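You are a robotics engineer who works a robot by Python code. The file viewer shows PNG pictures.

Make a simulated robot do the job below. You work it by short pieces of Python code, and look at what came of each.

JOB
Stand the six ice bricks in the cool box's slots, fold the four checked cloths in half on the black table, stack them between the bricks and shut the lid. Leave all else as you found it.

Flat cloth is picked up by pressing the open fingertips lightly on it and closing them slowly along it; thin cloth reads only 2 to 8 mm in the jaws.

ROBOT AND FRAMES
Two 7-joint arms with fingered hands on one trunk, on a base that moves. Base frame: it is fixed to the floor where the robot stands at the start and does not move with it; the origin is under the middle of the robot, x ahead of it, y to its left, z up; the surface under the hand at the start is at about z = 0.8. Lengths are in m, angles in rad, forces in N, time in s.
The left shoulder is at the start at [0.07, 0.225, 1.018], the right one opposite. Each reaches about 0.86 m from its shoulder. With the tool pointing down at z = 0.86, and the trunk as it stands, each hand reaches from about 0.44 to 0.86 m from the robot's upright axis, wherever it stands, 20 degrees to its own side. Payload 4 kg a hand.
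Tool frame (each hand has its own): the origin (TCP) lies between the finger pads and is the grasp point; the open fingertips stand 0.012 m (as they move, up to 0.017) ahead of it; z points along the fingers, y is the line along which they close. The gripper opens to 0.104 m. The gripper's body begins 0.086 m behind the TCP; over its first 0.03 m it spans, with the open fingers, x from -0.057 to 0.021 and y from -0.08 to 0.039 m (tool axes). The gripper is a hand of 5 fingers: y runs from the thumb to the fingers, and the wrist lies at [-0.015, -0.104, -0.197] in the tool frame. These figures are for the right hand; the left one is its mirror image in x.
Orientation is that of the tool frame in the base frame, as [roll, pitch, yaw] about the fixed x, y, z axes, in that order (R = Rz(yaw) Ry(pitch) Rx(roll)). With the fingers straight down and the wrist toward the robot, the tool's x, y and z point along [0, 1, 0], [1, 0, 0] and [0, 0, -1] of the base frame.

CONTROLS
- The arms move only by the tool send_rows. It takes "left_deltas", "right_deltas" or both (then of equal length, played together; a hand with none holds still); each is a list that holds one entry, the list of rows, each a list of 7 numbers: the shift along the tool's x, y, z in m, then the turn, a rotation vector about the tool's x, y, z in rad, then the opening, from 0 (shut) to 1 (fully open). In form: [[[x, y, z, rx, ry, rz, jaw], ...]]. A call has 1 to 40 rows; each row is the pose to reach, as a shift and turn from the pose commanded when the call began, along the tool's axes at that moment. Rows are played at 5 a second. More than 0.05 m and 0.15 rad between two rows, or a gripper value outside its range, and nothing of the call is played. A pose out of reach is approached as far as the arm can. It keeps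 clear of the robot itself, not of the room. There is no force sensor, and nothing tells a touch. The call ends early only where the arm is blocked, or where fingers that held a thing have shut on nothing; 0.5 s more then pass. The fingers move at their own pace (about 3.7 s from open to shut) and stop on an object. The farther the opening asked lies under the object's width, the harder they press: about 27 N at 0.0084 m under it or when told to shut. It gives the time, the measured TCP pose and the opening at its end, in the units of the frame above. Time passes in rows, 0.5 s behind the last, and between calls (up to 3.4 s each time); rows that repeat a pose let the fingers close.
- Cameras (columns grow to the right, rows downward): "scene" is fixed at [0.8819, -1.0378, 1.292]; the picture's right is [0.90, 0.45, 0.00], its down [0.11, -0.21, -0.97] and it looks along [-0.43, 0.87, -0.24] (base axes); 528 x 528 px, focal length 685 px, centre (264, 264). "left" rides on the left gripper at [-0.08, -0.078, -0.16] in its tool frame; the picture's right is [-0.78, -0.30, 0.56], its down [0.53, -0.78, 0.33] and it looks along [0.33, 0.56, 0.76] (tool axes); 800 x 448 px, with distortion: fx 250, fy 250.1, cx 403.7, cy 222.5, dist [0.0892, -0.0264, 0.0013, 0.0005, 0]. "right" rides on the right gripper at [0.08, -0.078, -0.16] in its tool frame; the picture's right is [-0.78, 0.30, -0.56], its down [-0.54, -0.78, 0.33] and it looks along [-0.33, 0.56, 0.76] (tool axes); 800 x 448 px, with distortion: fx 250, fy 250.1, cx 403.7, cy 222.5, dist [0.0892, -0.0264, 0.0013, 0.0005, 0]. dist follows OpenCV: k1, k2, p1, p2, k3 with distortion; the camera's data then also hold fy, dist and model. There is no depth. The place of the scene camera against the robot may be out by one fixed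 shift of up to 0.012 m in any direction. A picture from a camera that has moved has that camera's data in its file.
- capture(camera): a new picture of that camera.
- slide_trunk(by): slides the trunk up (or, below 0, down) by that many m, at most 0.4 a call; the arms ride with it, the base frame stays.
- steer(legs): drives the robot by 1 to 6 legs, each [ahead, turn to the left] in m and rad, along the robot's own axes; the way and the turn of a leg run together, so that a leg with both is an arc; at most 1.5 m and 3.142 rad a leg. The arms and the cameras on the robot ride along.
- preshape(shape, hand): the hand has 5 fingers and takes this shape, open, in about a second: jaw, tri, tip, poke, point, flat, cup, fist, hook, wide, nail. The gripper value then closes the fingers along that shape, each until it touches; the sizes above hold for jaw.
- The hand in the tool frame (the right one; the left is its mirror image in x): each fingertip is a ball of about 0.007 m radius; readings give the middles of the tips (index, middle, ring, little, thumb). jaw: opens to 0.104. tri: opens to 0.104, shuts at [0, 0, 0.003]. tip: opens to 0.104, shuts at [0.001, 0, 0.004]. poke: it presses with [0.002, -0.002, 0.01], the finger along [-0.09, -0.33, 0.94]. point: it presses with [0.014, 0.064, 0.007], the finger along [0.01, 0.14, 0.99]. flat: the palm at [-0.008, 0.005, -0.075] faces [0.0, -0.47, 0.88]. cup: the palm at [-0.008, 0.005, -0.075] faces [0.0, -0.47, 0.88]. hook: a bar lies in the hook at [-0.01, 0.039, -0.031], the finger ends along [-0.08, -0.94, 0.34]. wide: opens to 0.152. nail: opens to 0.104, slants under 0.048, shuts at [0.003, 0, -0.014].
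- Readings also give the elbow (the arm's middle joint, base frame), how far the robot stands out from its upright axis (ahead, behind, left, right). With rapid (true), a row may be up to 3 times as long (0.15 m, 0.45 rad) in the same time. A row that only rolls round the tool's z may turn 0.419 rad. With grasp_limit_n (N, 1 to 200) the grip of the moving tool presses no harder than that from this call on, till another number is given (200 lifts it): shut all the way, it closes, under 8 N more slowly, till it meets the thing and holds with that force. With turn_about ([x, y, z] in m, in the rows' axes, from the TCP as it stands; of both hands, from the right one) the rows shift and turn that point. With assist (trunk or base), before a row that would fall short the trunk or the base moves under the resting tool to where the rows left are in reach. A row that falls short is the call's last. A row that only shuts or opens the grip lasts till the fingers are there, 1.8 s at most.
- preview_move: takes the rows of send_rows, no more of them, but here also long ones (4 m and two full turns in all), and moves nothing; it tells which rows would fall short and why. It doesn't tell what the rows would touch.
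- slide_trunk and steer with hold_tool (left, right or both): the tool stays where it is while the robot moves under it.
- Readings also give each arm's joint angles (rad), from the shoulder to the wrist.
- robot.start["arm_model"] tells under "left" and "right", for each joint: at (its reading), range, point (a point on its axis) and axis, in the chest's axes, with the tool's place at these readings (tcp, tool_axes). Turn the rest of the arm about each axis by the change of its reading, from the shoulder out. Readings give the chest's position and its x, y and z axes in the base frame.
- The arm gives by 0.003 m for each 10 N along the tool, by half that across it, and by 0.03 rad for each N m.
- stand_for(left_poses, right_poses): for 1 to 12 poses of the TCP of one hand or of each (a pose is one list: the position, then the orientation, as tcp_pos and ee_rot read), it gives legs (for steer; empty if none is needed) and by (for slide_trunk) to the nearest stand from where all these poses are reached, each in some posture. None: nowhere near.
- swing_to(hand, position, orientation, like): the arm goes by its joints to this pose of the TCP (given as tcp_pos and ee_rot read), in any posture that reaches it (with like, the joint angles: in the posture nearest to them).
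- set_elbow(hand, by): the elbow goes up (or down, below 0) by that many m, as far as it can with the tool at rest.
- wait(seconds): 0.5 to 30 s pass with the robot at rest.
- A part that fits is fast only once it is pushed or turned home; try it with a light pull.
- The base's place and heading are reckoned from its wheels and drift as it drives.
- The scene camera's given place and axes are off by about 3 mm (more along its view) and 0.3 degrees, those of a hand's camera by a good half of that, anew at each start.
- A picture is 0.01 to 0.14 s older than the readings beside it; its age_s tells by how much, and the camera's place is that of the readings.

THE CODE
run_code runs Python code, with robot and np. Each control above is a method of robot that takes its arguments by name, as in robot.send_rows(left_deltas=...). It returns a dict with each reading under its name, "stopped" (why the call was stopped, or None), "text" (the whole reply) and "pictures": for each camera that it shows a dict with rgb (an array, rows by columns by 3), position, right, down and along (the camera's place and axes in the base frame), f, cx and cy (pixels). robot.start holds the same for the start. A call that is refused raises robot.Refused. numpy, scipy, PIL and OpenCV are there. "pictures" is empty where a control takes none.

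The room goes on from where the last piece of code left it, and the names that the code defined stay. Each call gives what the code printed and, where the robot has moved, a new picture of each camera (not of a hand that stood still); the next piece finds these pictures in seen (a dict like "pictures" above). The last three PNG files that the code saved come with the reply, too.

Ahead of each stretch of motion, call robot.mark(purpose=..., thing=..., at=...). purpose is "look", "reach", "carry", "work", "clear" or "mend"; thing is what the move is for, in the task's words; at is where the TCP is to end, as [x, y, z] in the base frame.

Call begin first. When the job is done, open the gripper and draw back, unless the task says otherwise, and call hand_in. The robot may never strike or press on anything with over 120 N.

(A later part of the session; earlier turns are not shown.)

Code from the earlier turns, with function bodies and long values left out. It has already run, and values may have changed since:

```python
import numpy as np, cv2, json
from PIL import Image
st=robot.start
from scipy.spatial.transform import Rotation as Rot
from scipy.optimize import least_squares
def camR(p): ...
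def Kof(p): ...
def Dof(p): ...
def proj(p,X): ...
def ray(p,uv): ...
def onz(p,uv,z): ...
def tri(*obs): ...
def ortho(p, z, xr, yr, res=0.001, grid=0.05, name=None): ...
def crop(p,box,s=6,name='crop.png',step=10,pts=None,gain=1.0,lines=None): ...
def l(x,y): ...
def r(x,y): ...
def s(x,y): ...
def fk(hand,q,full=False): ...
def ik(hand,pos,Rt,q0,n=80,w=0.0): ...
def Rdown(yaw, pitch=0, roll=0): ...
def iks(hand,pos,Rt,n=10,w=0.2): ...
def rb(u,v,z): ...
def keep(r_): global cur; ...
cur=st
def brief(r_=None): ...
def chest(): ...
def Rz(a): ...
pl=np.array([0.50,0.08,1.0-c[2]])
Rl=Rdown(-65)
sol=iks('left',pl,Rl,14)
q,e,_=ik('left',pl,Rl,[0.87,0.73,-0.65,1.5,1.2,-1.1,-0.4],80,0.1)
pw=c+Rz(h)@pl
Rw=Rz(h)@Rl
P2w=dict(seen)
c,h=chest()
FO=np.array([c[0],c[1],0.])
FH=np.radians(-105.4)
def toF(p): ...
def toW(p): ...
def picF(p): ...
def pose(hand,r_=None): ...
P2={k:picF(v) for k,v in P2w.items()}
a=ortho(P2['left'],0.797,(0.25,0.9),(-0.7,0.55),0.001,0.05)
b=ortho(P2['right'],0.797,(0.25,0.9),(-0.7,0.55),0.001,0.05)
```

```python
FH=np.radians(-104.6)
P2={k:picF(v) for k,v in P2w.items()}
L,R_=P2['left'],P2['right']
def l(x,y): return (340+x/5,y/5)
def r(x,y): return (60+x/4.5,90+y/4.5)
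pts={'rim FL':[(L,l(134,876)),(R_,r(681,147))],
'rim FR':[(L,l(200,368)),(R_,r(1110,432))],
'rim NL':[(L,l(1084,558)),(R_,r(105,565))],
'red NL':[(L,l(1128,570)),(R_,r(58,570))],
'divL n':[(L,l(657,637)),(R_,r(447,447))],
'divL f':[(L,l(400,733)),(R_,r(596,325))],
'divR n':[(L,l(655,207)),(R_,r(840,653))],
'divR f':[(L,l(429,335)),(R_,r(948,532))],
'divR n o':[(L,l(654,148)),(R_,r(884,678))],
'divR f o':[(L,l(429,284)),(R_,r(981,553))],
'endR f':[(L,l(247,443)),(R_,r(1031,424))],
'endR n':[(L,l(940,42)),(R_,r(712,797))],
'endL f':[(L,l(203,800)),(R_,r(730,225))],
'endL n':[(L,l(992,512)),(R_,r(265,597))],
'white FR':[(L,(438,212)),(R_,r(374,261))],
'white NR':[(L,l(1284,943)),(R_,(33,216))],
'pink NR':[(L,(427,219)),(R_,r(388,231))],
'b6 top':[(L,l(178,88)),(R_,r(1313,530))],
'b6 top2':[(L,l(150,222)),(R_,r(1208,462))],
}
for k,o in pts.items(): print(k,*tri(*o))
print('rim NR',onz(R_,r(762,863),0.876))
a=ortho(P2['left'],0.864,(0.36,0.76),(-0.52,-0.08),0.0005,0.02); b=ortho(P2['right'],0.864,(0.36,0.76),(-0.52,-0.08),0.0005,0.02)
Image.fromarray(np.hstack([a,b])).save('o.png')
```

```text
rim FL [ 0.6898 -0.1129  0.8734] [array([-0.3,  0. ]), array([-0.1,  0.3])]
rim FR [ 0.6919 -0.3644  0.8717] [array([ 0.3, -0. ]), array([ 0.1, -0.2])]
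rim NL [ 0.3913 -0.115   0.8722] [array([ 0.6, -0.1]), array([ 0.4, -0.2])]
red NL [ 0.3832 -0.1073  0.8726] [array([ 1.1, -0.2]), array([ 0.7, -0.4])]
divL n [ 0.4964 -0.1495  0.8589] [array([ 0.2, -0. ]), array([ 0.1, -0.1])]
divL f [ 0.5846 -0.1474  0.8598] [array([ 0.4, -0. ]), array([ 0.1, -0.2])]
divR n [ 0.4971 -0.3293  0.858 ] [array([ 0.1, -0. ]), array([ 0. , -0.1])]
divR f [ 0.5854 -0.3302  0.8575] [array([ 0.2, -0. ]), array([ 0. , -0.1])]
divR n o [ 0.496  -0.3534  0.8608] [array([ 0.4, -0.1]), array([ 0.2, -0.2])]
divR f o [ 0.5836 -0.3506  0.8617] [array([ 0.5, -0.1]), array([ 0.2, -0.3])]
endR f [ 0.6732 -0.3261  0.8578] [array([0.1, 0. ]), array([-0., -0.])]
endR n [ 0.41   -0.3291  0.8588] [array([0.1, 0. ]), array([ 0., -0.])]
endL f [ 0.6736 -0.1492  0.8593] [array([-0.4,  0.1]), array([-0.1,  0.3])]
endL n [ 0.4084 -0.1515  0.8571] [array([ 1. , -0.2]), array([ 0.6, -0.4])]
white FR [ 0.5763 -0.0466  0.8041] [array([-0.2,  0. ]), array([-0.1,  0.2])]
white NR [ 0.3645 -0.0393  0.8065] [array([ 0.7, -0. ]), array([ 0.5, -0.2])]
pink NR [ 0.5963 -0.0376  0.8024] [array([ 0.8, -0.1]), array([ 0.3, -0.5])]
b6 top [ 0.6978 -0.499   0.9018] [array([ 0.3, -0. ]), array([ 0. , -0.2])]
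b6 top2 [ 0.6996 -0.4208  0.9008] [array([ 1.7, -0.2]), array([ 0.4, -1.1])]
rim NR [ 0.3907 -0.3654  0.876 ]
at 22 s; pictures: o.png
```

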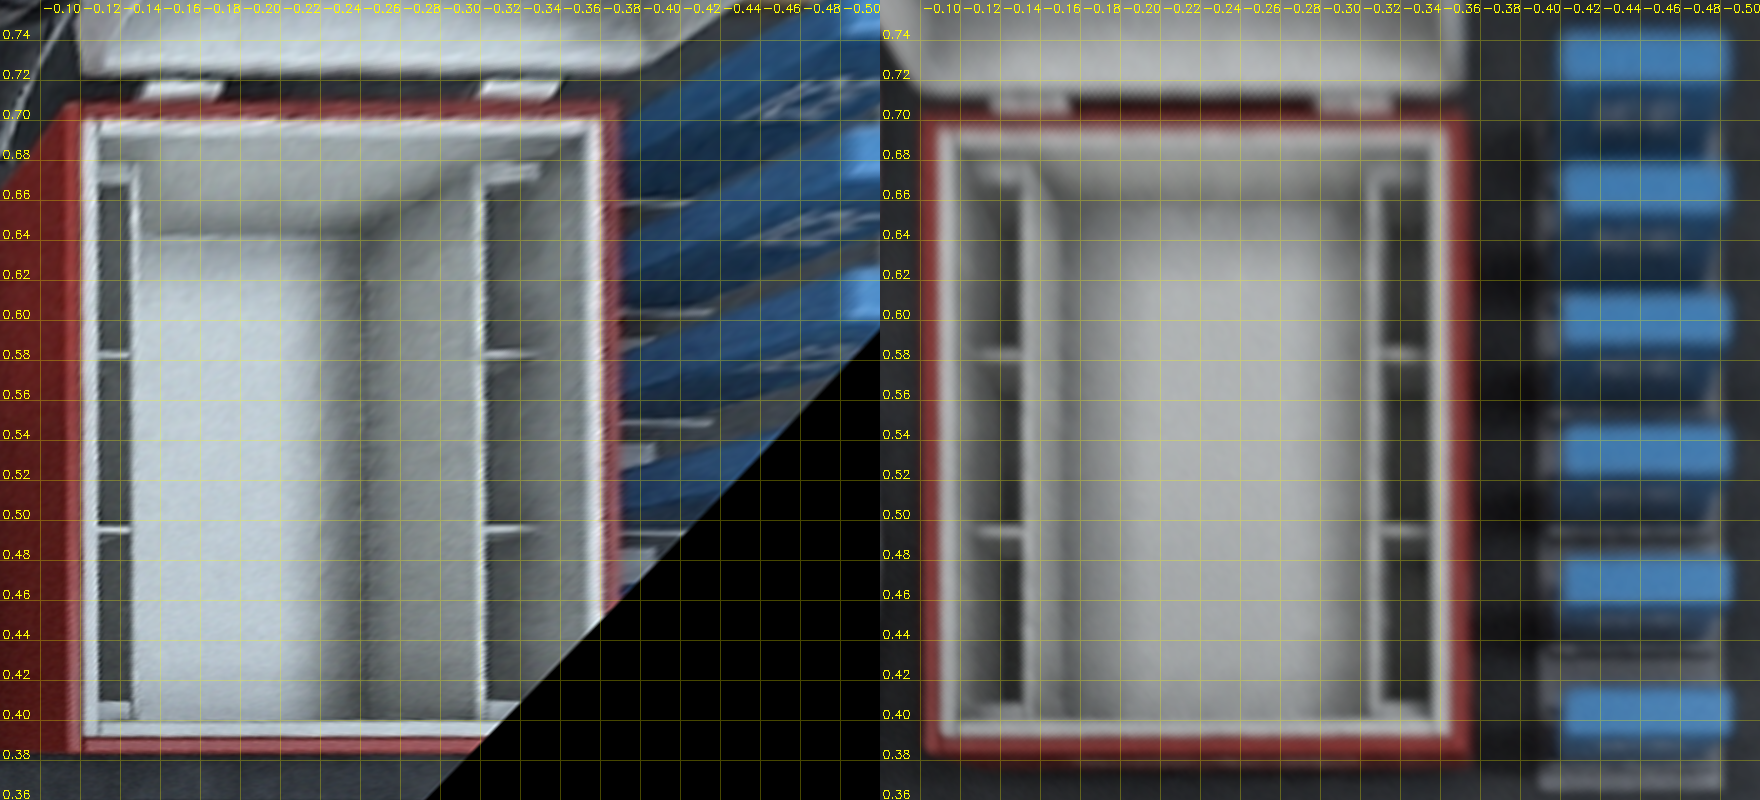

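```python
from scipy.spatial.transform import Slerp
CMD={}
def sync(hand,g=None):
    p,Rm=pose(hand); CMD[hand]=[p,Rm,CMD[hand][2] if (g is None and hand in CMD) else (1.0 if g is None else g)]
sync('left',1.0); sync('right',1.0)
def W(p,Rm=None,g=None,v=0.045,r=0.04): return dict(p=np.array(p,float),R=Rm,g=g,v=v,r=r)
def dense(start,wps):
    Ps=[start[0]];Rs=[start[1]];Gs=[start[2]];V=[]
    for w in wps:
        Ps.append(w['p']);Rs.append(Rs[-1] if w['R'] is None else w['R']);Gs.append(Gs[-1] if w['g'] is None else w['g']);V.append(w['v'])
    n=len(wps); sl=Slerp(np.arange(n+1),Rot.from_matrix(np.array(Rs))); Ps=np.array(Ps)
    t=np.linspace(0,n,n*200+1)
    pos=np.stack([np.interp(t,np.arange(n+1),Ps[:,k]) for k in range(3)],1)
    for i in range(1,n):
        la=np.linalg.norm(Ps[i]-Ps[i-1]); lb=np.linalg.norm(Ps[i+1]-Ps[i]); rr=wps[i-1]['r']
        if rr<=0 or la<1e-6 or lb<1e-6: continue
        fa=min(rr/la,0.5); fb=min(rr/lb,0.5); A=Ps[i]+(Ps[i-1]-Ps[i])*fa; B=Ps[i]+(Ps[i+1]-Ps[i])*fb
        m=(t>=i-fa)&(t<=i+fb); tt=t[m]; s_=np.where(tt<i,0.5*(tt-(i-fa))/fa,0.5+0.5*(tt-i)/fb)[:,None]
        pos[m]=(1-s_)**2*A+2*s_*(1-s_)*Ps[i]+s_**2*B
    return t,pos,sl(t),np.interp(t,np.arange(n+1),Gs),np.array(V)[np.clip(np.ceil(t).astype(int)-1,0,n-1)]
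def timing(D,wmax=0.135,acc=0.45,gmax=0.055):
    t,pos,ro,g,v=D
    dp=np.linalg.norm(np.diff(pos,axis=0),axis=1); dr=(ro[:-1].inv()*ro[1:]).magnitude(); dg=np.abs(np.diff(g))
    ds=np.maximum.reduce([dp/0.045,dr/wmax,dg/gmax*0.5])+1e-9   # rows at full speed
    lim=np.minimum(1,ds/np.maximum.reduce([dp/v[1:],dr/wmax,dg/gmax,np.full_like(dp,1e-9)]))
    sp=lim.copy(); sp[0]=min(sp[0],0.12); sp[-1]=min(sp[-1],0.08)
    for i in range(1,len(sp)): sp[i]=min(sp[i],np.sqrt(sp[i-1]**2+2*acc*ds[i]))
    for i in range(len(sp)-2,-1,-1): sp[i]=min(sp[i],np.sqrt(sp[i+1]**2+2*acc*0.7*ds[i]))
    return np.r_[0,np.cumsum(ds/sp)]
def plan(hand,wps,n=None,start=None):
    D=dense(start or CMD[hand],wps); T=timing(D)
    n=n or max(1,int(np.ceil(T[-1])))
    idx=np.clip(np.searchsorted(T,np.arange(1,n+1)/n*T[-1]),0,len(T)-1); idx[-1]=len(T)-1
    return [(D[1][i],D[2][int(i)].as_matrix(),float(D[3][i])) for i in idx]
def torows(hand,poses):
    p0,R0,_=CMD[hand]
    return [[*(R0.T@(p-p0)).tolist(),*Rot.from_matrix(R0.T@Rm).as_rotvec().tolist(),float(np.clip(g,0,1))] for p,Rm,g in poses]
def resid(hand):
    p,Rm=pose(hand); return np.round((p-CMD[hand][0])*1000,1),np.round(np.degrees(Rot.from_matrix(Rm@CMD[hand][1].T).as_rotvec()),2)
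def play(left=None,right=None,quiet=False,**kw):
    d_={k:v for k,v in(('left',left),('right',right)) if v}
    n=max(len(v) for v in d_.values())
    for k in d_: d_[k]=list(d_[k])+[d_[k][-1]]*(n-len(d_[k]))
    for i in range(0,n,40):
        r_=keep(robot.send_rows(**{k+'_deltas':[torows(k,v[i:i+40])] for k,v in d_.items()},**kw))
        for k,v in d_.items(): CMD[k]=list(v[i:i+40][-1])
        odd=[ln for ln in r_['text'].split('\n') if ln.split(':')[0] not in st and ln.strip()]
        if odd: print('NOTE',odd)
        if r_.get('stopped') or any('short' in o for o in odd): break
    if not quiet:
        for k in d_: print(k,n,'rows; at',np.round(pose(k)[0],4),'resid',*resid(k),'open',cur[k+'_gripper_width'],'q',np.round(cur[k+'_joint angles'],2),'elbow',np.round(toF(cur[k+'_elbow']),2),'t',cur['clock'])
    return r_
def preview(left=None,right=None):
    d_={k:v for k,v in(('left',left),('right',right)) if v}
    n=max(len(v) for v in d_.values())
    for k in d_: d_[k]=list(d_[k])+[d_[k][-1]]*(n-len(d_[k]))
    ii=np.unique(np.round(np.linspace(0,n-1,min(n,40))).astype(int))
    r_=robot.preview_move(**{k+'_deltas':[torows(k,[v[i] for i in ii])] for k,v in d_.items()})
    print(r_['text']); return r_
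def mark(purpose,thing,at): robot.mark(purpose=purpose,thing=thing,at=toW(at).tolist())
def snap(cam):
    r_=robot.capture(camera=cam); return picF(r_['pictures'][cam])
def G(w): return w/0.104
b=ortho(P2['right'],0.902,(0.36,0.76),(-0.56,-0.36),0.0004,0.02,'o.png')
ps=plan('right',[W([0.66,-0.46,1.04],Rdown(0),G(0.036),r=0.08),W([0.705,-0.46,0.94])])
print(len(ps)); preview(right=ps)
ps2=ps+plan('right',[W([0.705,-0.46,0.888],r=0),W([0.705,-0.46,1.0]),W([0.60,-0.40,1.01],Rdown(30)),W([0.4525,-0.135,1.0],Rdown(90),r=0),W([0.4525,-0.135,0.89])],start=ps[-1])
print(len(ps2)); preview(right=ps2);
```

```text
17
every row is in reach
right fingertips at the last pose, as now bent (base frame): [[0.619, -0.457, 0.937], [0.602, -0.454, 0.936], [0.586, -0.449, 0.94], [0.572, -0.444, 0.959], [0.643, -0.342, 0.938]]
37
right hand would fall short: row 19 (row 19: joint 1, 5 at its end (1 is at the shoulder); short by 0.004 m and 0.0 rad; another posture of the arm reaches the last pose; with assist the robot looks for a place from which the rows are in reach)
right fingertips at the last pose, as now bent (base frame): [[1.064, -0.246, 0.887], [1.06, -0.262, 0.886], [1.056, -0.279, 0.89], [1.05, -0.293, 0.909], [0.949, -0.222, 0.888]]
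at 22 s; pictures: scene, o.png
```

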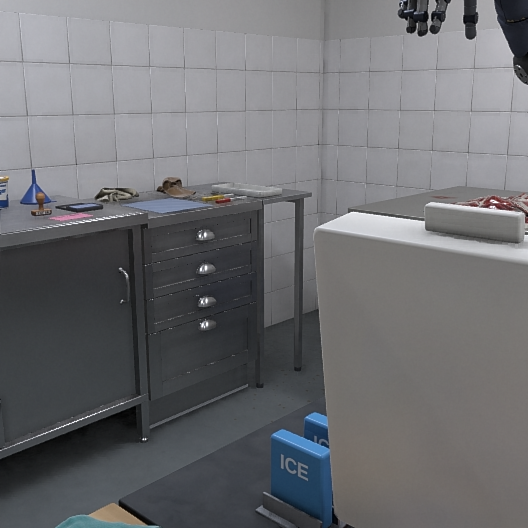

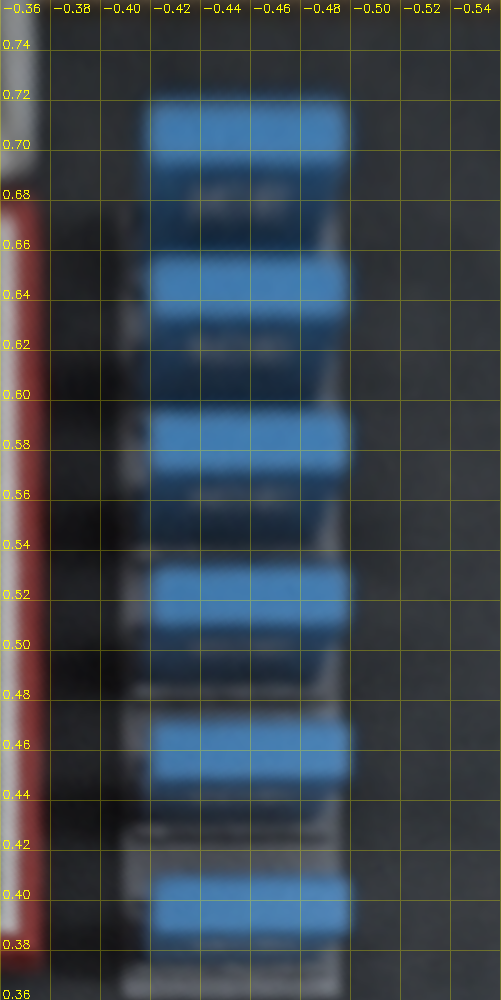

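```python
def F2C(p,Rm=None):
    c,h=chest(); pc=Rz(-h)@(toW(p)-c)
    return pc if Rm is None else (pc,Rz(FH-h)@Rm)
def C2F(p):
    c,h=chest(); return toF(Rz(h)@np.array(p)+c)
tp=np.array([0.69,-0.465,1.0]); tR=Rdown(0)
qr,e,pts=ik('right',*F2C(tp,tR),[1.1,0.8,-0.7,1.0,1.0,-1.1,-0.2],80,0.05); print(qr,e,C2F(pts[3]))
q0=np.array(cur['right_joint angles'])
for s_ in np.linspace(0,1,9):
    p,Rm,pts,_=fk('right',q0+(qr-q0)*s_,True); print(np.round(C2F(p),3),np.round(Rm[:,2],2),np.round(Rm[:,1],2),np.round(C2F(pts[5]),2))
```

```text
[ 1.2403  0.8777 -0.7156  1.0516  1.0582 -1.3093  0.0038] 4.5639463033998005e-08 [ 0.2945 -0.4636  1.0902]
[ 0.374 -0.481  1.38 ] [-0. -0. -1.] [ 1.  0. -0.] [ 0.27 -0.5   1.58]
[ 0.373 -0.564  1.331] [ 0.06  0.09 -0.99] [ 0.99 -0.14  0.04] [ 0.26 -0.58  1.52]
[ 0.383 -0.623  1.264] [ 0.08  0.17 -0.98] [ 0.97 -0.25  0.04] [ 0.26 -0.65  1.45]
[ 0.409 -0.655  1.188] [ 0.08  0.23 -0.97] [ 0.95 -0.3   0.01] [ 0.29 -0.68  1.37]
[ 0.45  -0.659  1.115] [ 0.06  0.26 -0.96] [ 0.95 -0.31 -0.03] [ 0.34 -0.69  1.3 ]
[ 0.504 -0.638  1.055] [ 0.02  0.26 -0.96] [ 0.96 -0.28 -0.05] [ 0.4  -0.68  1.25]
[ 0.565 -0.595  1.013] [-0.01  0.22 -0.98] [ 0.97 -0.22 -0.06] [ 0.46 -0.63  1.21]
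[ 0.629 -0.536  0.994] [-0.03  0.13 -0.99] [ 0.99 -0.13 -0.04] [ 0.53 -0.57  1.19]
[ 0.69  -0.465  1.   ] [-0.  0. -1.] [ 1.   -0.02  0.  ] [ 0.59 -0.48  1.2 ]
at 22 s; pictures: none, as the robot has not moved
```

```python
def swing(hand,p,Rm,like):
    keep(robot.swing_to(hand=hand,position=toW(p).tolist(),orientation=Rot.from_matrix(Rz(FH)@Rm).as_euler('xyz').tolist(),like=list(map(float,like))))
    CMD[hand]=[np.array(p,float),Rm,CMD[hand][2]]
    print(hand,'at',pose(hand)[0],'resid',*resid(hand),np.round(cur[hand+'_joint angles'],2),cur['clock'],cur['chest position'])
mark('reach','ice brick',[0.708,-0.459,0.888])
swing('right',tp,tR,qr)
```

```text
right at [ 0.6904 -0.4653  1.0002] resid [ 0.4 -0.3  0.2] [ 0.    0.21 -0.13] [ 1.23  0.86 -0.66  1.04  1.02 -1.33 -0.01] 25.0 [1.2507, 0.1665, 1.1474]
at 25 s; pictures: scene, right
```

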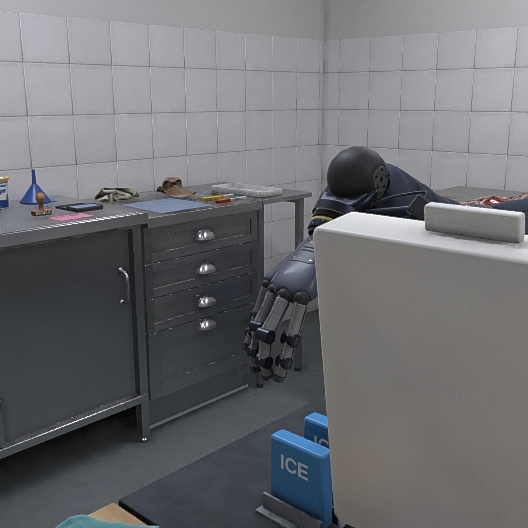

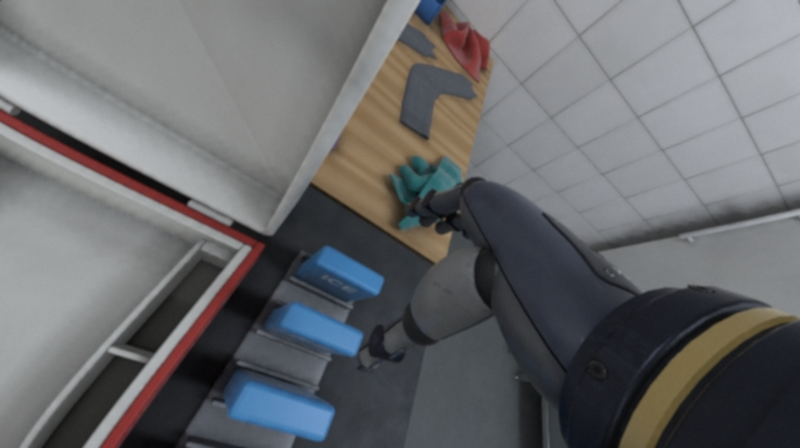

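```python
P3=picF(seen['right']); print(P3['position'])
a=ortho(P3,0.902,(0.54,0.76),(-0.53,-0.39),0.00025,0.01); b=ortho(P3,0.859,(0.54,0.76),(-0.40,-0.29),0.00025,0.01); c_=ortho(P3,0.872,(0.54,0.76),(-0.40,-0.29),0.00025,0.01)
Image.fromarray(np.hstack([a,b,c_])).save('o.png')
def boxlines(cx,cy,z0,z1,lx,ly,yaw=0,col=(0,255,0),Rm=None):
    Rm=Rz(np.radians(yaw)) if Rm is None else Rm
    cs=[Rm@np.array([sx*lx/2,sy*ly/2,0])+[cx,cy,0] for sx,sy in((-1,-1),(1,-1),(1,1),(-1,1))]
    out=[]
    for i in range(4):
        a,b=cs[i],cs[(i+1)%4]
        out+=[(a+[0,0,z1],b+[0,0,z1],col)]
        if z1!=z0: out+=[(a+[0,0,z0],b+[0,0,z0],col),(a+[0,0,z0],a+[0,0,z1],col)]
    return out
ln=[]
for x in (0.708,0.646,0.584): ln+=boxlines(x,-0.4595,0.805,0.902,0.020,0.078)
crop(P3,(170,200,410,448),4.5,'cr.png',lines=ln)
PL=snap('left')
ln=[]
for x in (0.708,0.646,0.584): ln+=boxlines(x,-0.4595,0.805,0.902,0.020,0.078)
crop(PL,(350,0,470,90),10,'cl.png',lines=ln);
```

```text
[ 0.6137 -0.3852  1.1604]
at 25 s; pictures: o.png, cr.png, cl.png
```

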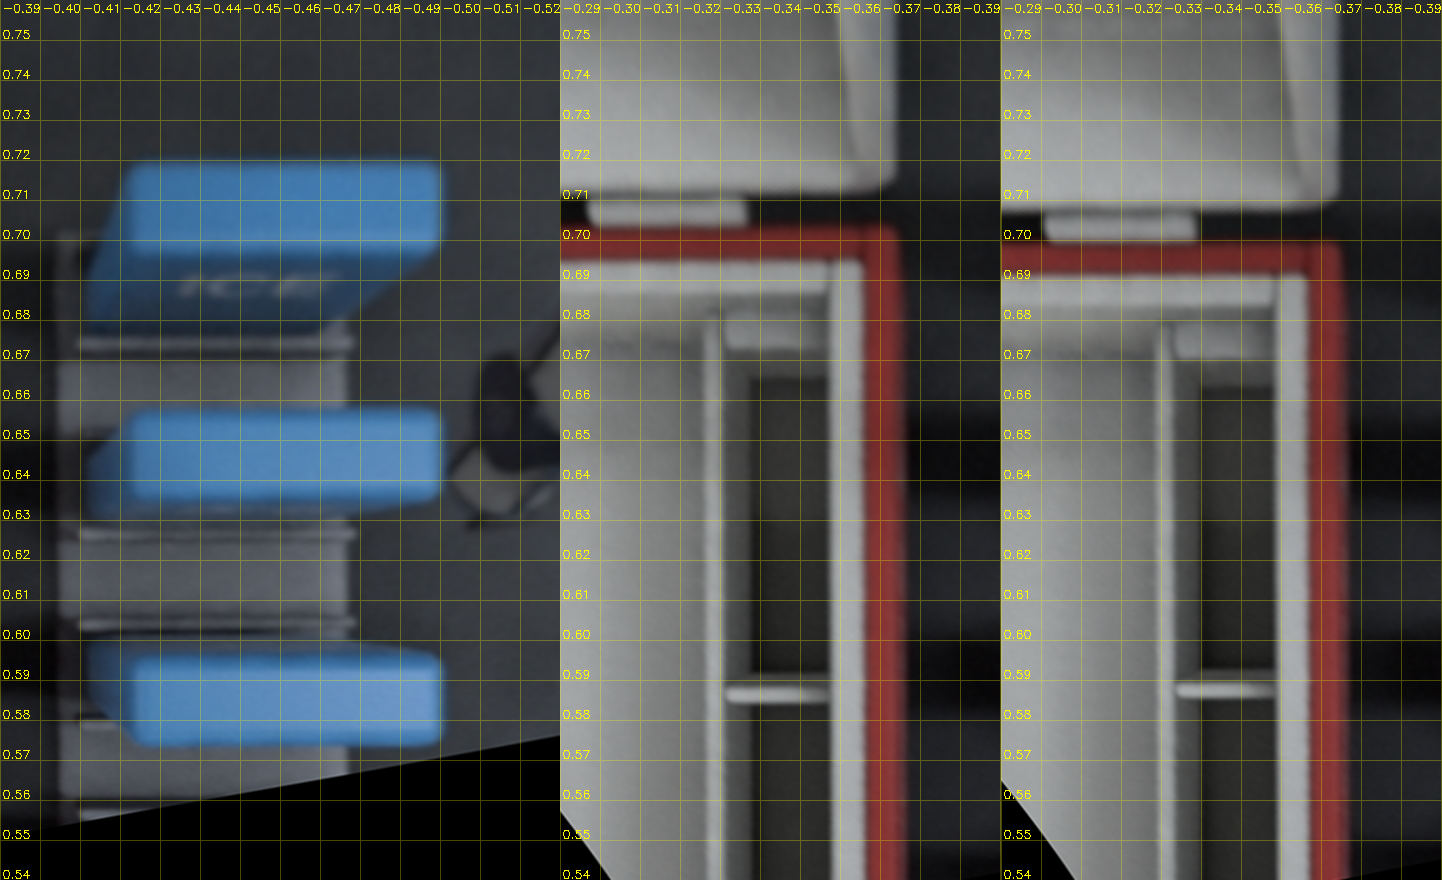

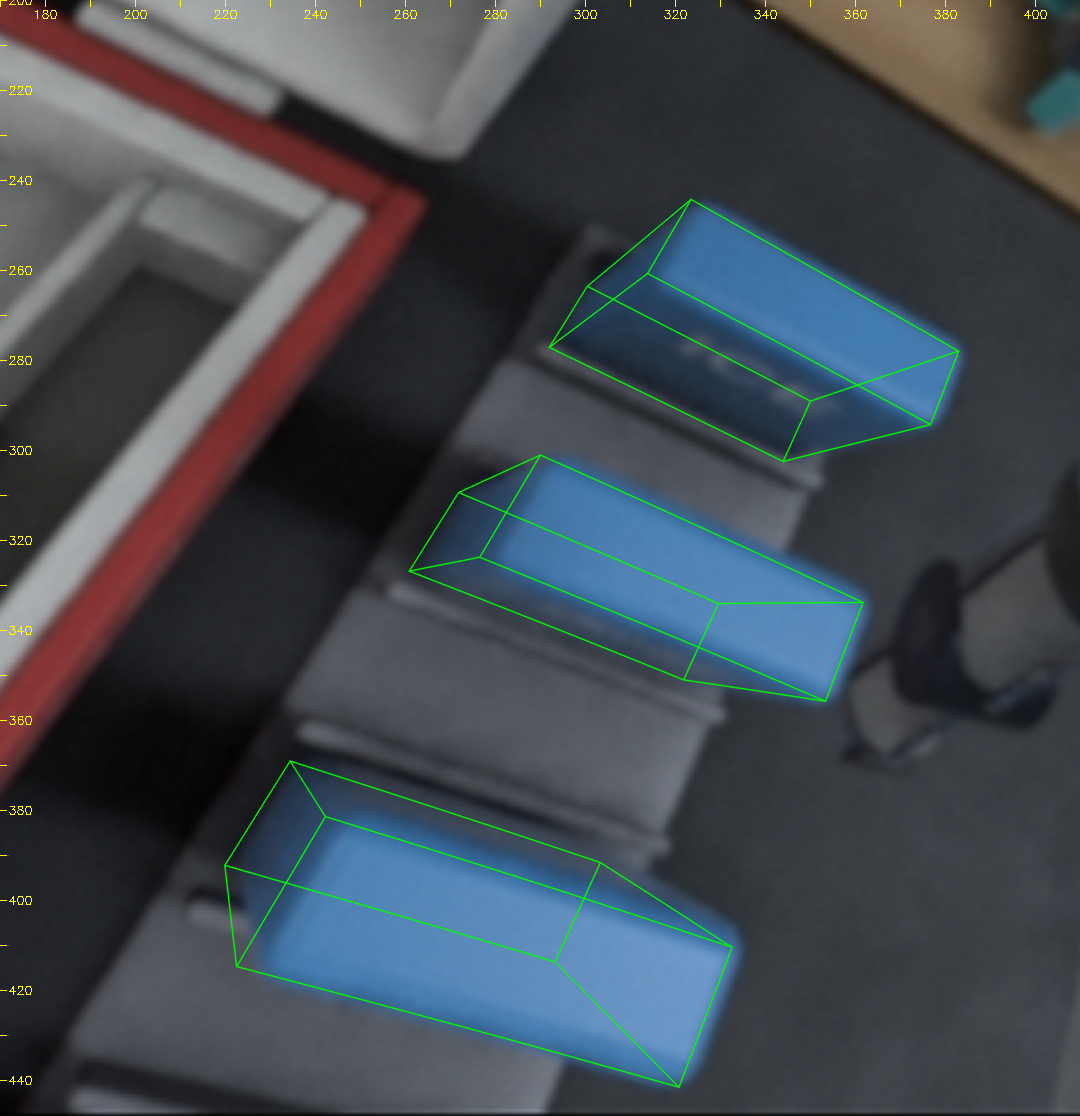

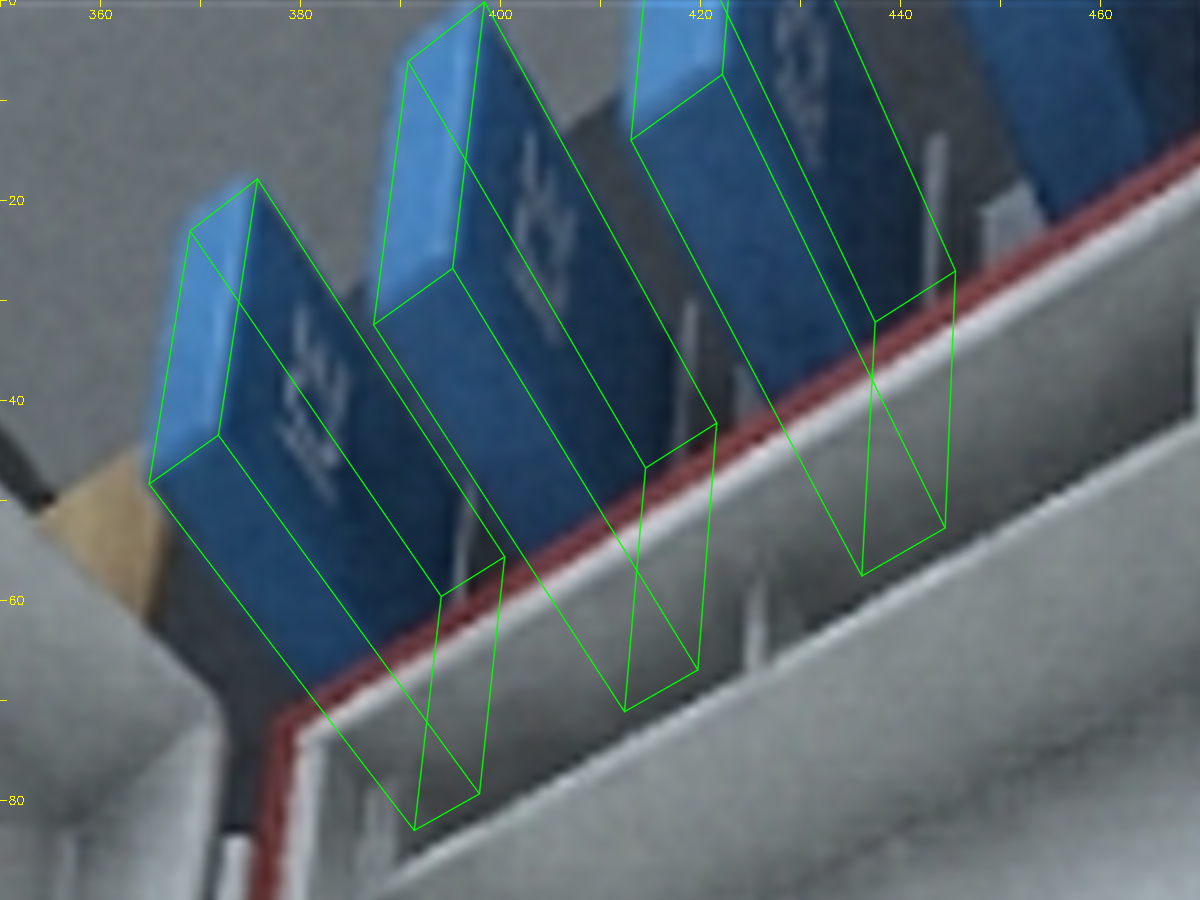

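```python
BX=[0.7088,0.6467,0.5848,0.5228,0.4608,0.3988]; BY=[-0.4608,-0.4610,-0.4612,-0.4615,-0.4618,-0.4621]; ZG=0.890
R0=Rdown(0.2)
ps=plan('right',[W([BX[0],BY[0],0.93],R0,G(0.036),r=0.02),W([BX[0],BY[0],ZG],v=0.018)])
play(right=ps)
print(cur['right_fingertips'])
Pa=snap('right')
play(right=[(ps[-1][0],R0,0.0)],grasp_limit_n=15)
print(cur['right_fingertips'])
crop(Pa,(280,150,520,400),4,'a.png');
```

```text
NOTE ["right joints allow a turn about the tool's z of: [1.571, -0.524]"]
right 15 rows; at [ 0.7087 -0.4608  0.8894] resid [-0.1 -0.  -0.6] [-0.17 -0.03  0.19] open 0.0332 q [ 1.06  0.79 -0.66  0.93  1.   -1.1  -0.07] elbow [ 0.3  -0.44  1.04] t 28.6
[[0.006, 0.0246, 0.0051], [-0.0102, 0.0253, 0.0046], [-0.0271, 0.0255, -0.0006], [-0.0427, 0.0283, -0.0115], [0.0, -0.026, 0.003]]
NOTE ["right joints allow a turn about the tool's z of: [1.571, -0.524]"]
right 1 rows; at [ 0.7089 -0.4611  0.89  ] resid [ 0.1 -0.3  0. ] [-0.29 -0.09  0.31] open 0.0152 q [ 1.06  0.79 -0.66  0.93  1.   -1.1  -0.07] elbow [ 0.3  -0.44  1.04] t 30.1
[[0.0053, 0.0133, 0.0046], [-0.011, 0.015, 0.0039], [-0.0283, 0.0132, 0.0011], [-0.043, 0.0122, -0.0125], [0.0009, -0.019, 0.0025]]
at 30 s; pictures: scene, right, a.png
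```

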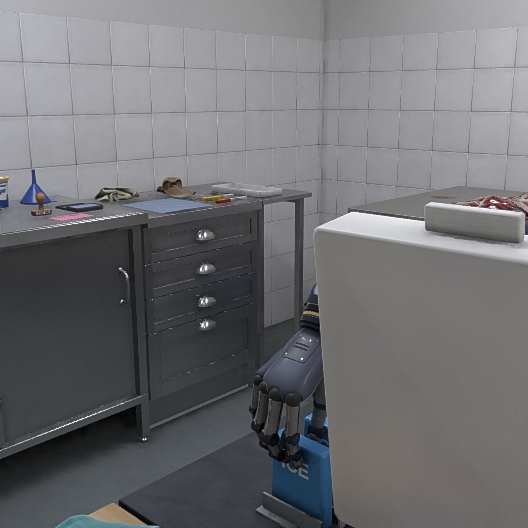

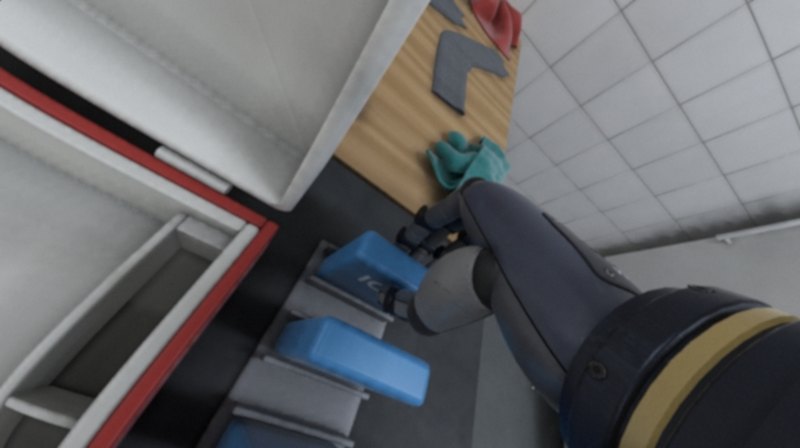

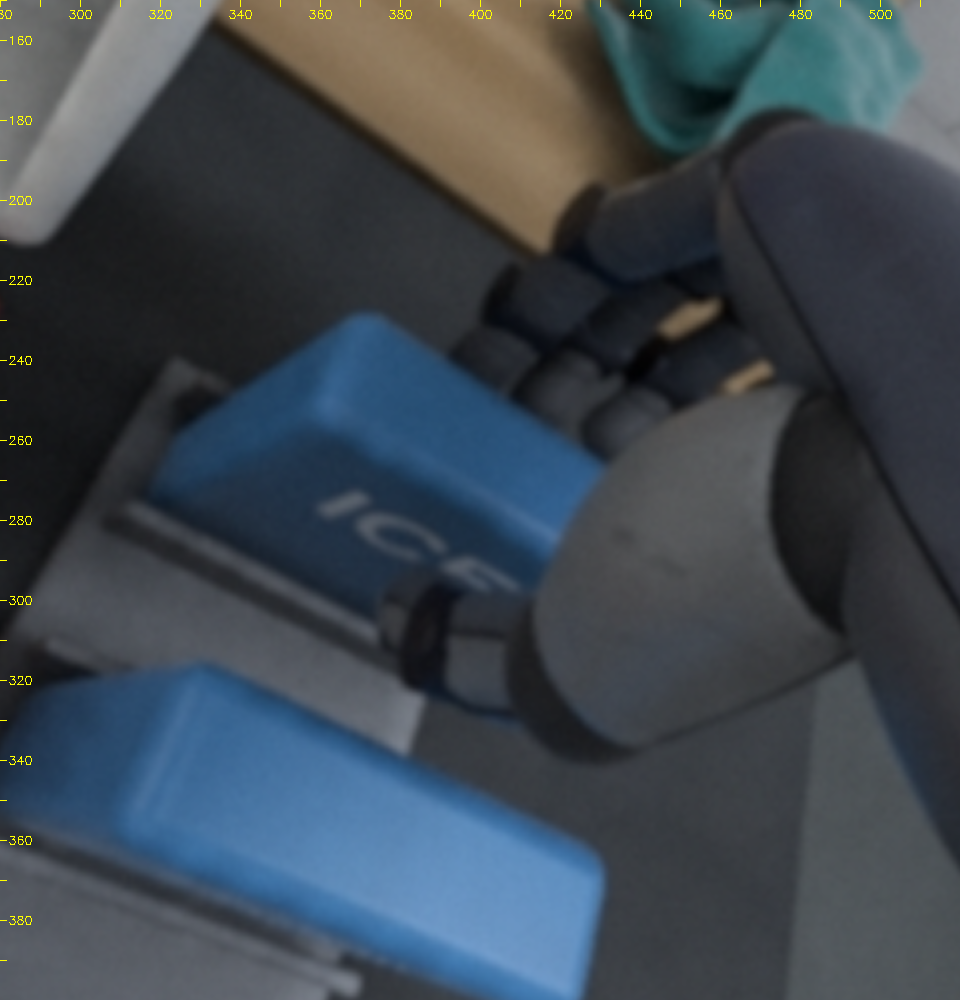

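```python
SX=[0.453,0.5415,0.630]; SYL=[-0.1360,-0.1355,-0.1350]; SYR=[-0.3455,-0.3451,-0.3447]
R90=Rdown(90.3)
ps=plan('right',[W([BX[0],BY[0],0.93],v=0.025,r=0),W([BX[0]-0.004,BY[0],1.01],r=0.03),W([0.60,-0.42,1.015],Rdown(25),r=0.08),W([SX[0],SYL[0]+0.002,1.005],R90,r=0.02),W([SX[0],SYL[0]+0.002,0.975])])
print(len(ps)); preview(right=ps);
```

```text
18
every row is in reach
right fingertips at the last pose, as now bent (base frame): [[1.022, -0.236, 0.97], [1.018, -0.253, 0.971], [1.012, -0.269, 0.974], [1.008, -0.283, 0.987], [0.988, -0.232, 0.972]]
at 30 s; pictures: scene
```

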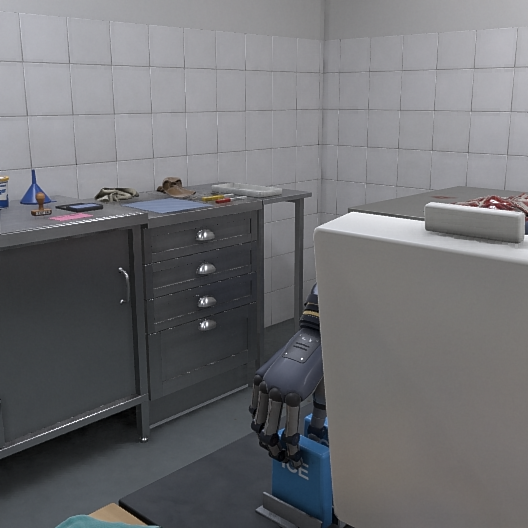

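```python
st_keys=set(st.keys())
st["right joints allow a turn about the tool's z of"]=0; st["left joints allow a turn about the tool's z of"]=0
mark('carry','ice brick',[SX[0],SYL[0],0.893])
play(right=ps)
print(cur['right_fingertips'])
```

```text
right 18 rows; at [ 0.4533 -0.1342  0.9747] resid [ 0.3 -0.2 -0.3] [ 0.09  0.4  -0.18] open 0.0136 q [ 0.97  0.78 -0.69  1.94  1.67 -1.56 -0.56] elbow [ 0.29 -0.44  1.02] t 34.2
[[0.0053, 0.0133, 0.0046], [-0.011, 0.015, 0.0039], [-0.0282, 0.0129, 0.0003], [-0.0439, 0.0105, -0.0116], [-0.0006, -0.0183, 0.003]]
at 34 s; pictures: scene, right
```

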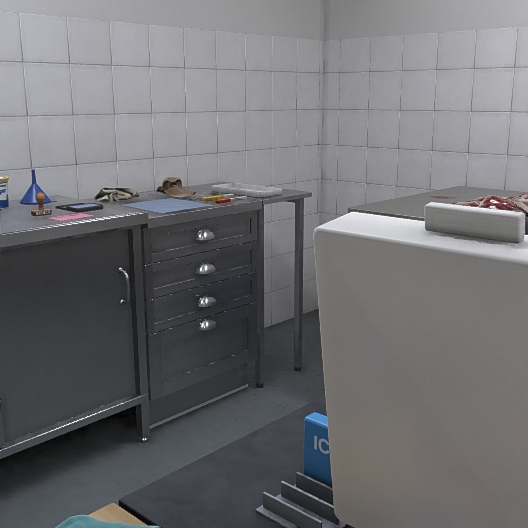

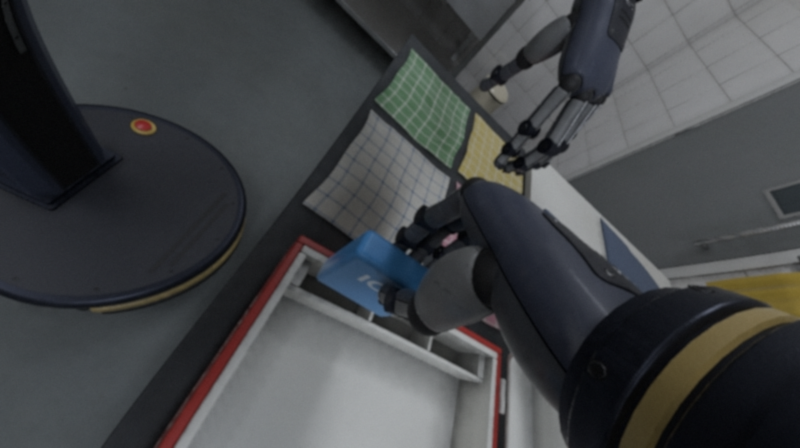

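```python
PR=picF(seen['right']); PL=snap('left')
def slotlines():
    ln=[]
    for xs,ys in list(zip(SX,SYL))+list(zip(SX,SYR)): ln+=boxlines(xs,ys,0.859,0.859,0.085,0.0265,0.3,(255,255,0))
    ln+=boxlines(0.541,-0.2400,0.872,0.872,0.300,0.251,0.3,(255,0,255))
    return ln
p,Rm=pose('right')
ln=slotlines()+boxlines(p[0],p[1]-0.002,p[2]-0.087,p[2]+0.014,0.079,0.022,0.3)
crop(PR,(270,210,510,400),5,'cr.png',lines=ln,gain=1.3)
crop(PL,(400,0,640,200),5,'cl.png',lines=ln,gain=1.3);
```

```text
at 34 s; pictures: cr.png, cl.png
```

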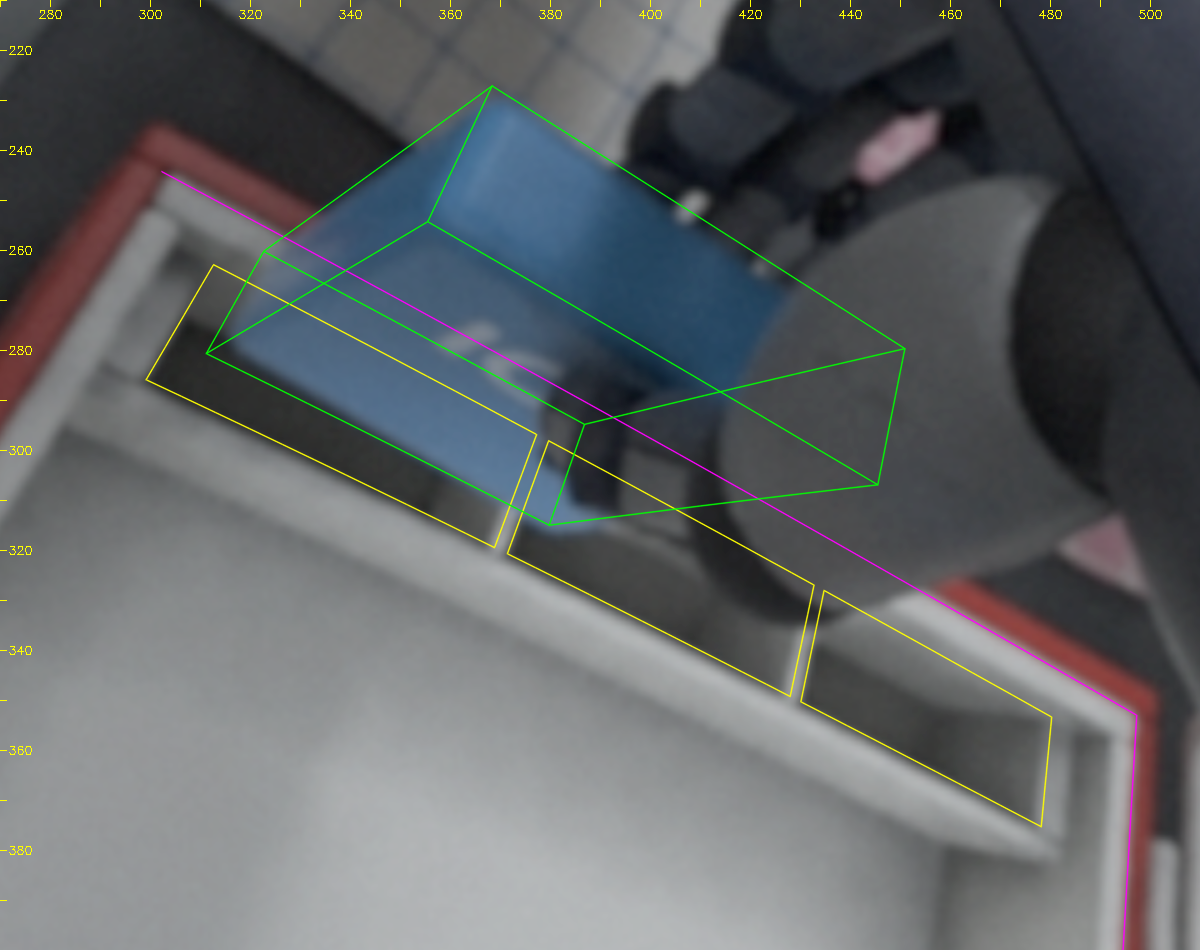

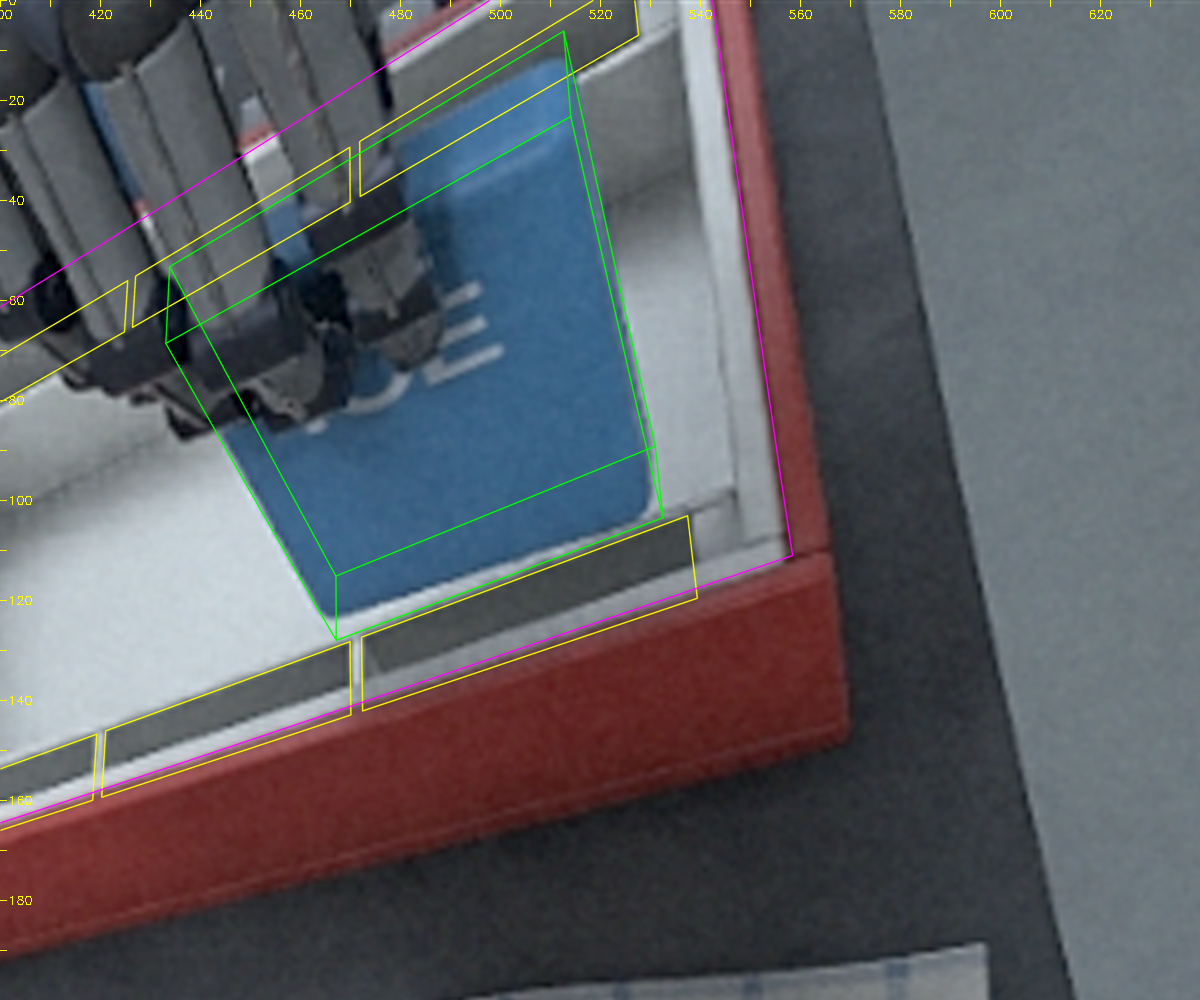

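```python
from scipy.ndimage import map_coordinates
from scipy.spatial import ConvexHull
def undist(p,uv):
    uv=np.atleast_2d(uv); xd=(uv[:,0]-p['cx'])/p['f']; yd=(uv[:,1]-p['cy'])/p.get('fy',p['f'])
    k1,k2,p1,p2,k3=Dof(p); x,y=xd.copy(),yd.copy()
    for _ in range(30):
        r2=x*x+y*y; rad=1+k1*r2+k2*r2*r2
        x,y=(xd-(2*p1*x*y+p2*(r2+2*x*x)))/rad,(yd-(p1*(r2+2*y*y)+2*p2*x*y))/rad
    return np.stack([x,y],1)
_s=np.array([[np.cos(a)*np.cos(b),np.sin(a)*np.cos(b),np.sin(b)] for a in np.linspace(0,np.pi/2,5) for b in np.linspace(0,np.pi/2,5)])
def rbox(dims,rr):
    return np.vstack([(np.array(dims)/2-rr+rr*_s)*[a,b,c] for a in(-1,1) for b in(-1,1) for c in(-1,1)])
def hull(p,X):
    c=(X-p['position'])@camR(p).T; n=c[:,:2]/c[:,2:]; return n,ConvexHull(n)
def edgepts(p,X,half=5):
    n,H=hull(p,X); vs=n[H.vertices]; out=[]
    bl=p['rgb'][...,2].astype(float)-p['rgb'][...,0]; bl=cv2.GaussianBlur(bl,(0,0),0.6)
    seg=np.roll(vs,-1,0)-vs; ln=np.linalg.norm(seg,axis=1); cum=np.r_[0,np.cumsum(ln)]
    for s_ in np.arange(0,cum[-1],1.5/250):
        i=np.searchsorted(cum,s_,side='right')-1; a=vs[i]+seg[i]*(s_-cum[i])/ln[i]; nn=np.array([seg[i][1],-seg[i][0]])/ln[i]
        ts=np.linspace(-half,half,41); q=a+np.outer(ts/250,nn)
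        uv=proj(p,np.c_[q,np.ones(len(q))]@camR(p)+p['position'])
        if uv.min()<1 or uv[:,0].max()>798 or uv[:,1].max()>446: continue
        pr=map_coordinates(bl,[uv[:,1],uv[:,0]],order=1); a_in=pr[:6].mean(); a_out=pr[-6:].mean()
        if a_in<28 or a_out>0.45*a_in: continue
        k=np.where((pr[:-1]>=(a_in+a_out)/2)&(pr[1:]<(a_in+a_out)/2))[0]
        if len(k)!=1: continue
        k=k[0]; f_=(pr[k]-(a_in+a_out)/2)/(pr[k]-pr[k+1]); out.append(q[k]+(q[k+1]-q[k])*f_)
    return np.array(out).reshape(-1,2)
BD=np.array([0.079,0.0215,0.097]); BR=0.004
def fitbrick(pics,c0,Rb0,dims=None,free=False,prior=(0.004,0.06),verbose=True):
    dims=np.array(BD if dims is None else dims); x=np.zeros(9 if free else 6)
    def model(x):
        d_=dims+(x[6:9] if free else 0)
        return rbox(d_,BR)@(Rot.from_rotvec(x[3:6]).as_matrix()@Rb0).T+c0+x[:3]
    for it,half in enumerate((7,6,4.5,4.5)):
        E=[edgepts(p,model(x),half) for p in pics]
        def res(x):
            X=model(x); o=[]
            for p,e in zip(pics,E):
                if len(e): n,H=hull(p,X); o.append((e@H.equations[:,:2].T+H.equations[:,2]).max(1)*250)
            return np.concatenate(o+[x[:3]/prior[0],x[3:6]/prior[1]]+([x[6:9]/0.003] if free else []))
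        sol=least_squares(res,x,loss='cauchy',f_scale=0.7 if it>0 else 1.5,x_scale=np.r_[[1e-3]*3,[1e-2]*3,[1e-3]*3][:len(x)],diff_step=None); x=sol.x
    Rb=Rot.from_rotvec(x[3:6]).as_matrix()@Rb0; c_=c0+x[:3]; d_=dims+(x[6:9] if free else 0)
    if verbose: print('brick n',[len(e) for e in E],'med res %.2f'%np.median(np.abs(sol.fun)),'dims',d_,'bottom',c_-Rb[:,2]*d_[2]/2,'top',c_+Rb[:,2]*d_[2]/2,'rot deg',np.round(np.degrees(Rot.from_matrix(Rb).as_rotvec()),2))
    return c_,Rb,d_,E
def bricklines(c_,Rb,d_,col=(0,255,0)):
    cs=[c_+Rb@(np.array([a,b,cc])*d_/2) for a in(-1,1) for b in(-1,1) for cc in(-1,1)]
    return [(cs[i],cs[j],col) for i in range(8) for j in range(i+1,8) if bin(i^j).count('1')==1]
def e2uv(p,e): return proj(p,np.c_[e,np.ones(len(e))]@camR(p)+p['position'])
c_,Rb,d_,E=fitbrick([PR,PL],p+[0,-0.002,-0.036],np.eye(3),free=True)
a=crop(PR,(290,210,450,340),5,None,lines=bricklines(c_,Rb,d_),pts=e2uv(PR,E[0]),gain=1.3)
b=crop(PL,(400,0,560,130),5,None,lines=bricklines(c_,Rb,d_),pts=e2uv(PL,E[1]),gain=1.3)
Image.fromarray(np.hstack([a,b])).save('cr.png')
for i in range(3): fitbrick([P3,P2['left'],P2['right']],np.array([BX[i],BY[i],0.853]),Rz(np.pi/2),free=True)
a=ortho(PR,0.859,(0.38,0.71),(-0.18,-0.09),0.0004,0.01); b=ortho(PL,0.859,(0.38,0.71),(-0.18,-0.09),0.0004,0.01); a2=ortho(PR,0.872,(0.38,0.71),(-0.18,-0.09),0.0004,0.01); b2=ortho(PL,0.872,(0.38,0.71),(-0.18,-0.09),0.0004,0.01)
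Image.fromarray(np.hstack([a,b,a2,b2])).resize((1575,1444)).save('o.png')
```

```text
brick n [151, 157] med res 0.14 dims [0.0786 0.0254 0.0952] bottom [ 0.4543 -0.1357  0.8921] top [ 0.4536 -0.1376  0.9873] rot deg [ 1.15 -0.44 -3.07]
brick n [142, 50, 42] med res 0.17 dims [0.079  0.0226 0.0868] bottom [ 0.7084 -0.4597  0.8181] top [ 0.7083 -0.4612  0.9049] rot deg [ 0.74 -0.81 90.42]
brick n [143, 46, 43] med res 0.18 dims [0.0788 0.0233 0.0973] bottom [ 0.6536 -0.4609  0.8075] top [ 0.646  -0.4616  0.9044] rot deg [-3.23 -3.88 90.2 ]
brick n [163, 46, 46] med res 0.22 dims [0.0792 0.023  0.0771] bottom [ 0.5802 -0.4587  0.8279] top [ 0.5853 -0.4622  0.9048] rot deg [ 5.07  0.88 89.87]
at 34 s; pictures: cr.png, o.png
```

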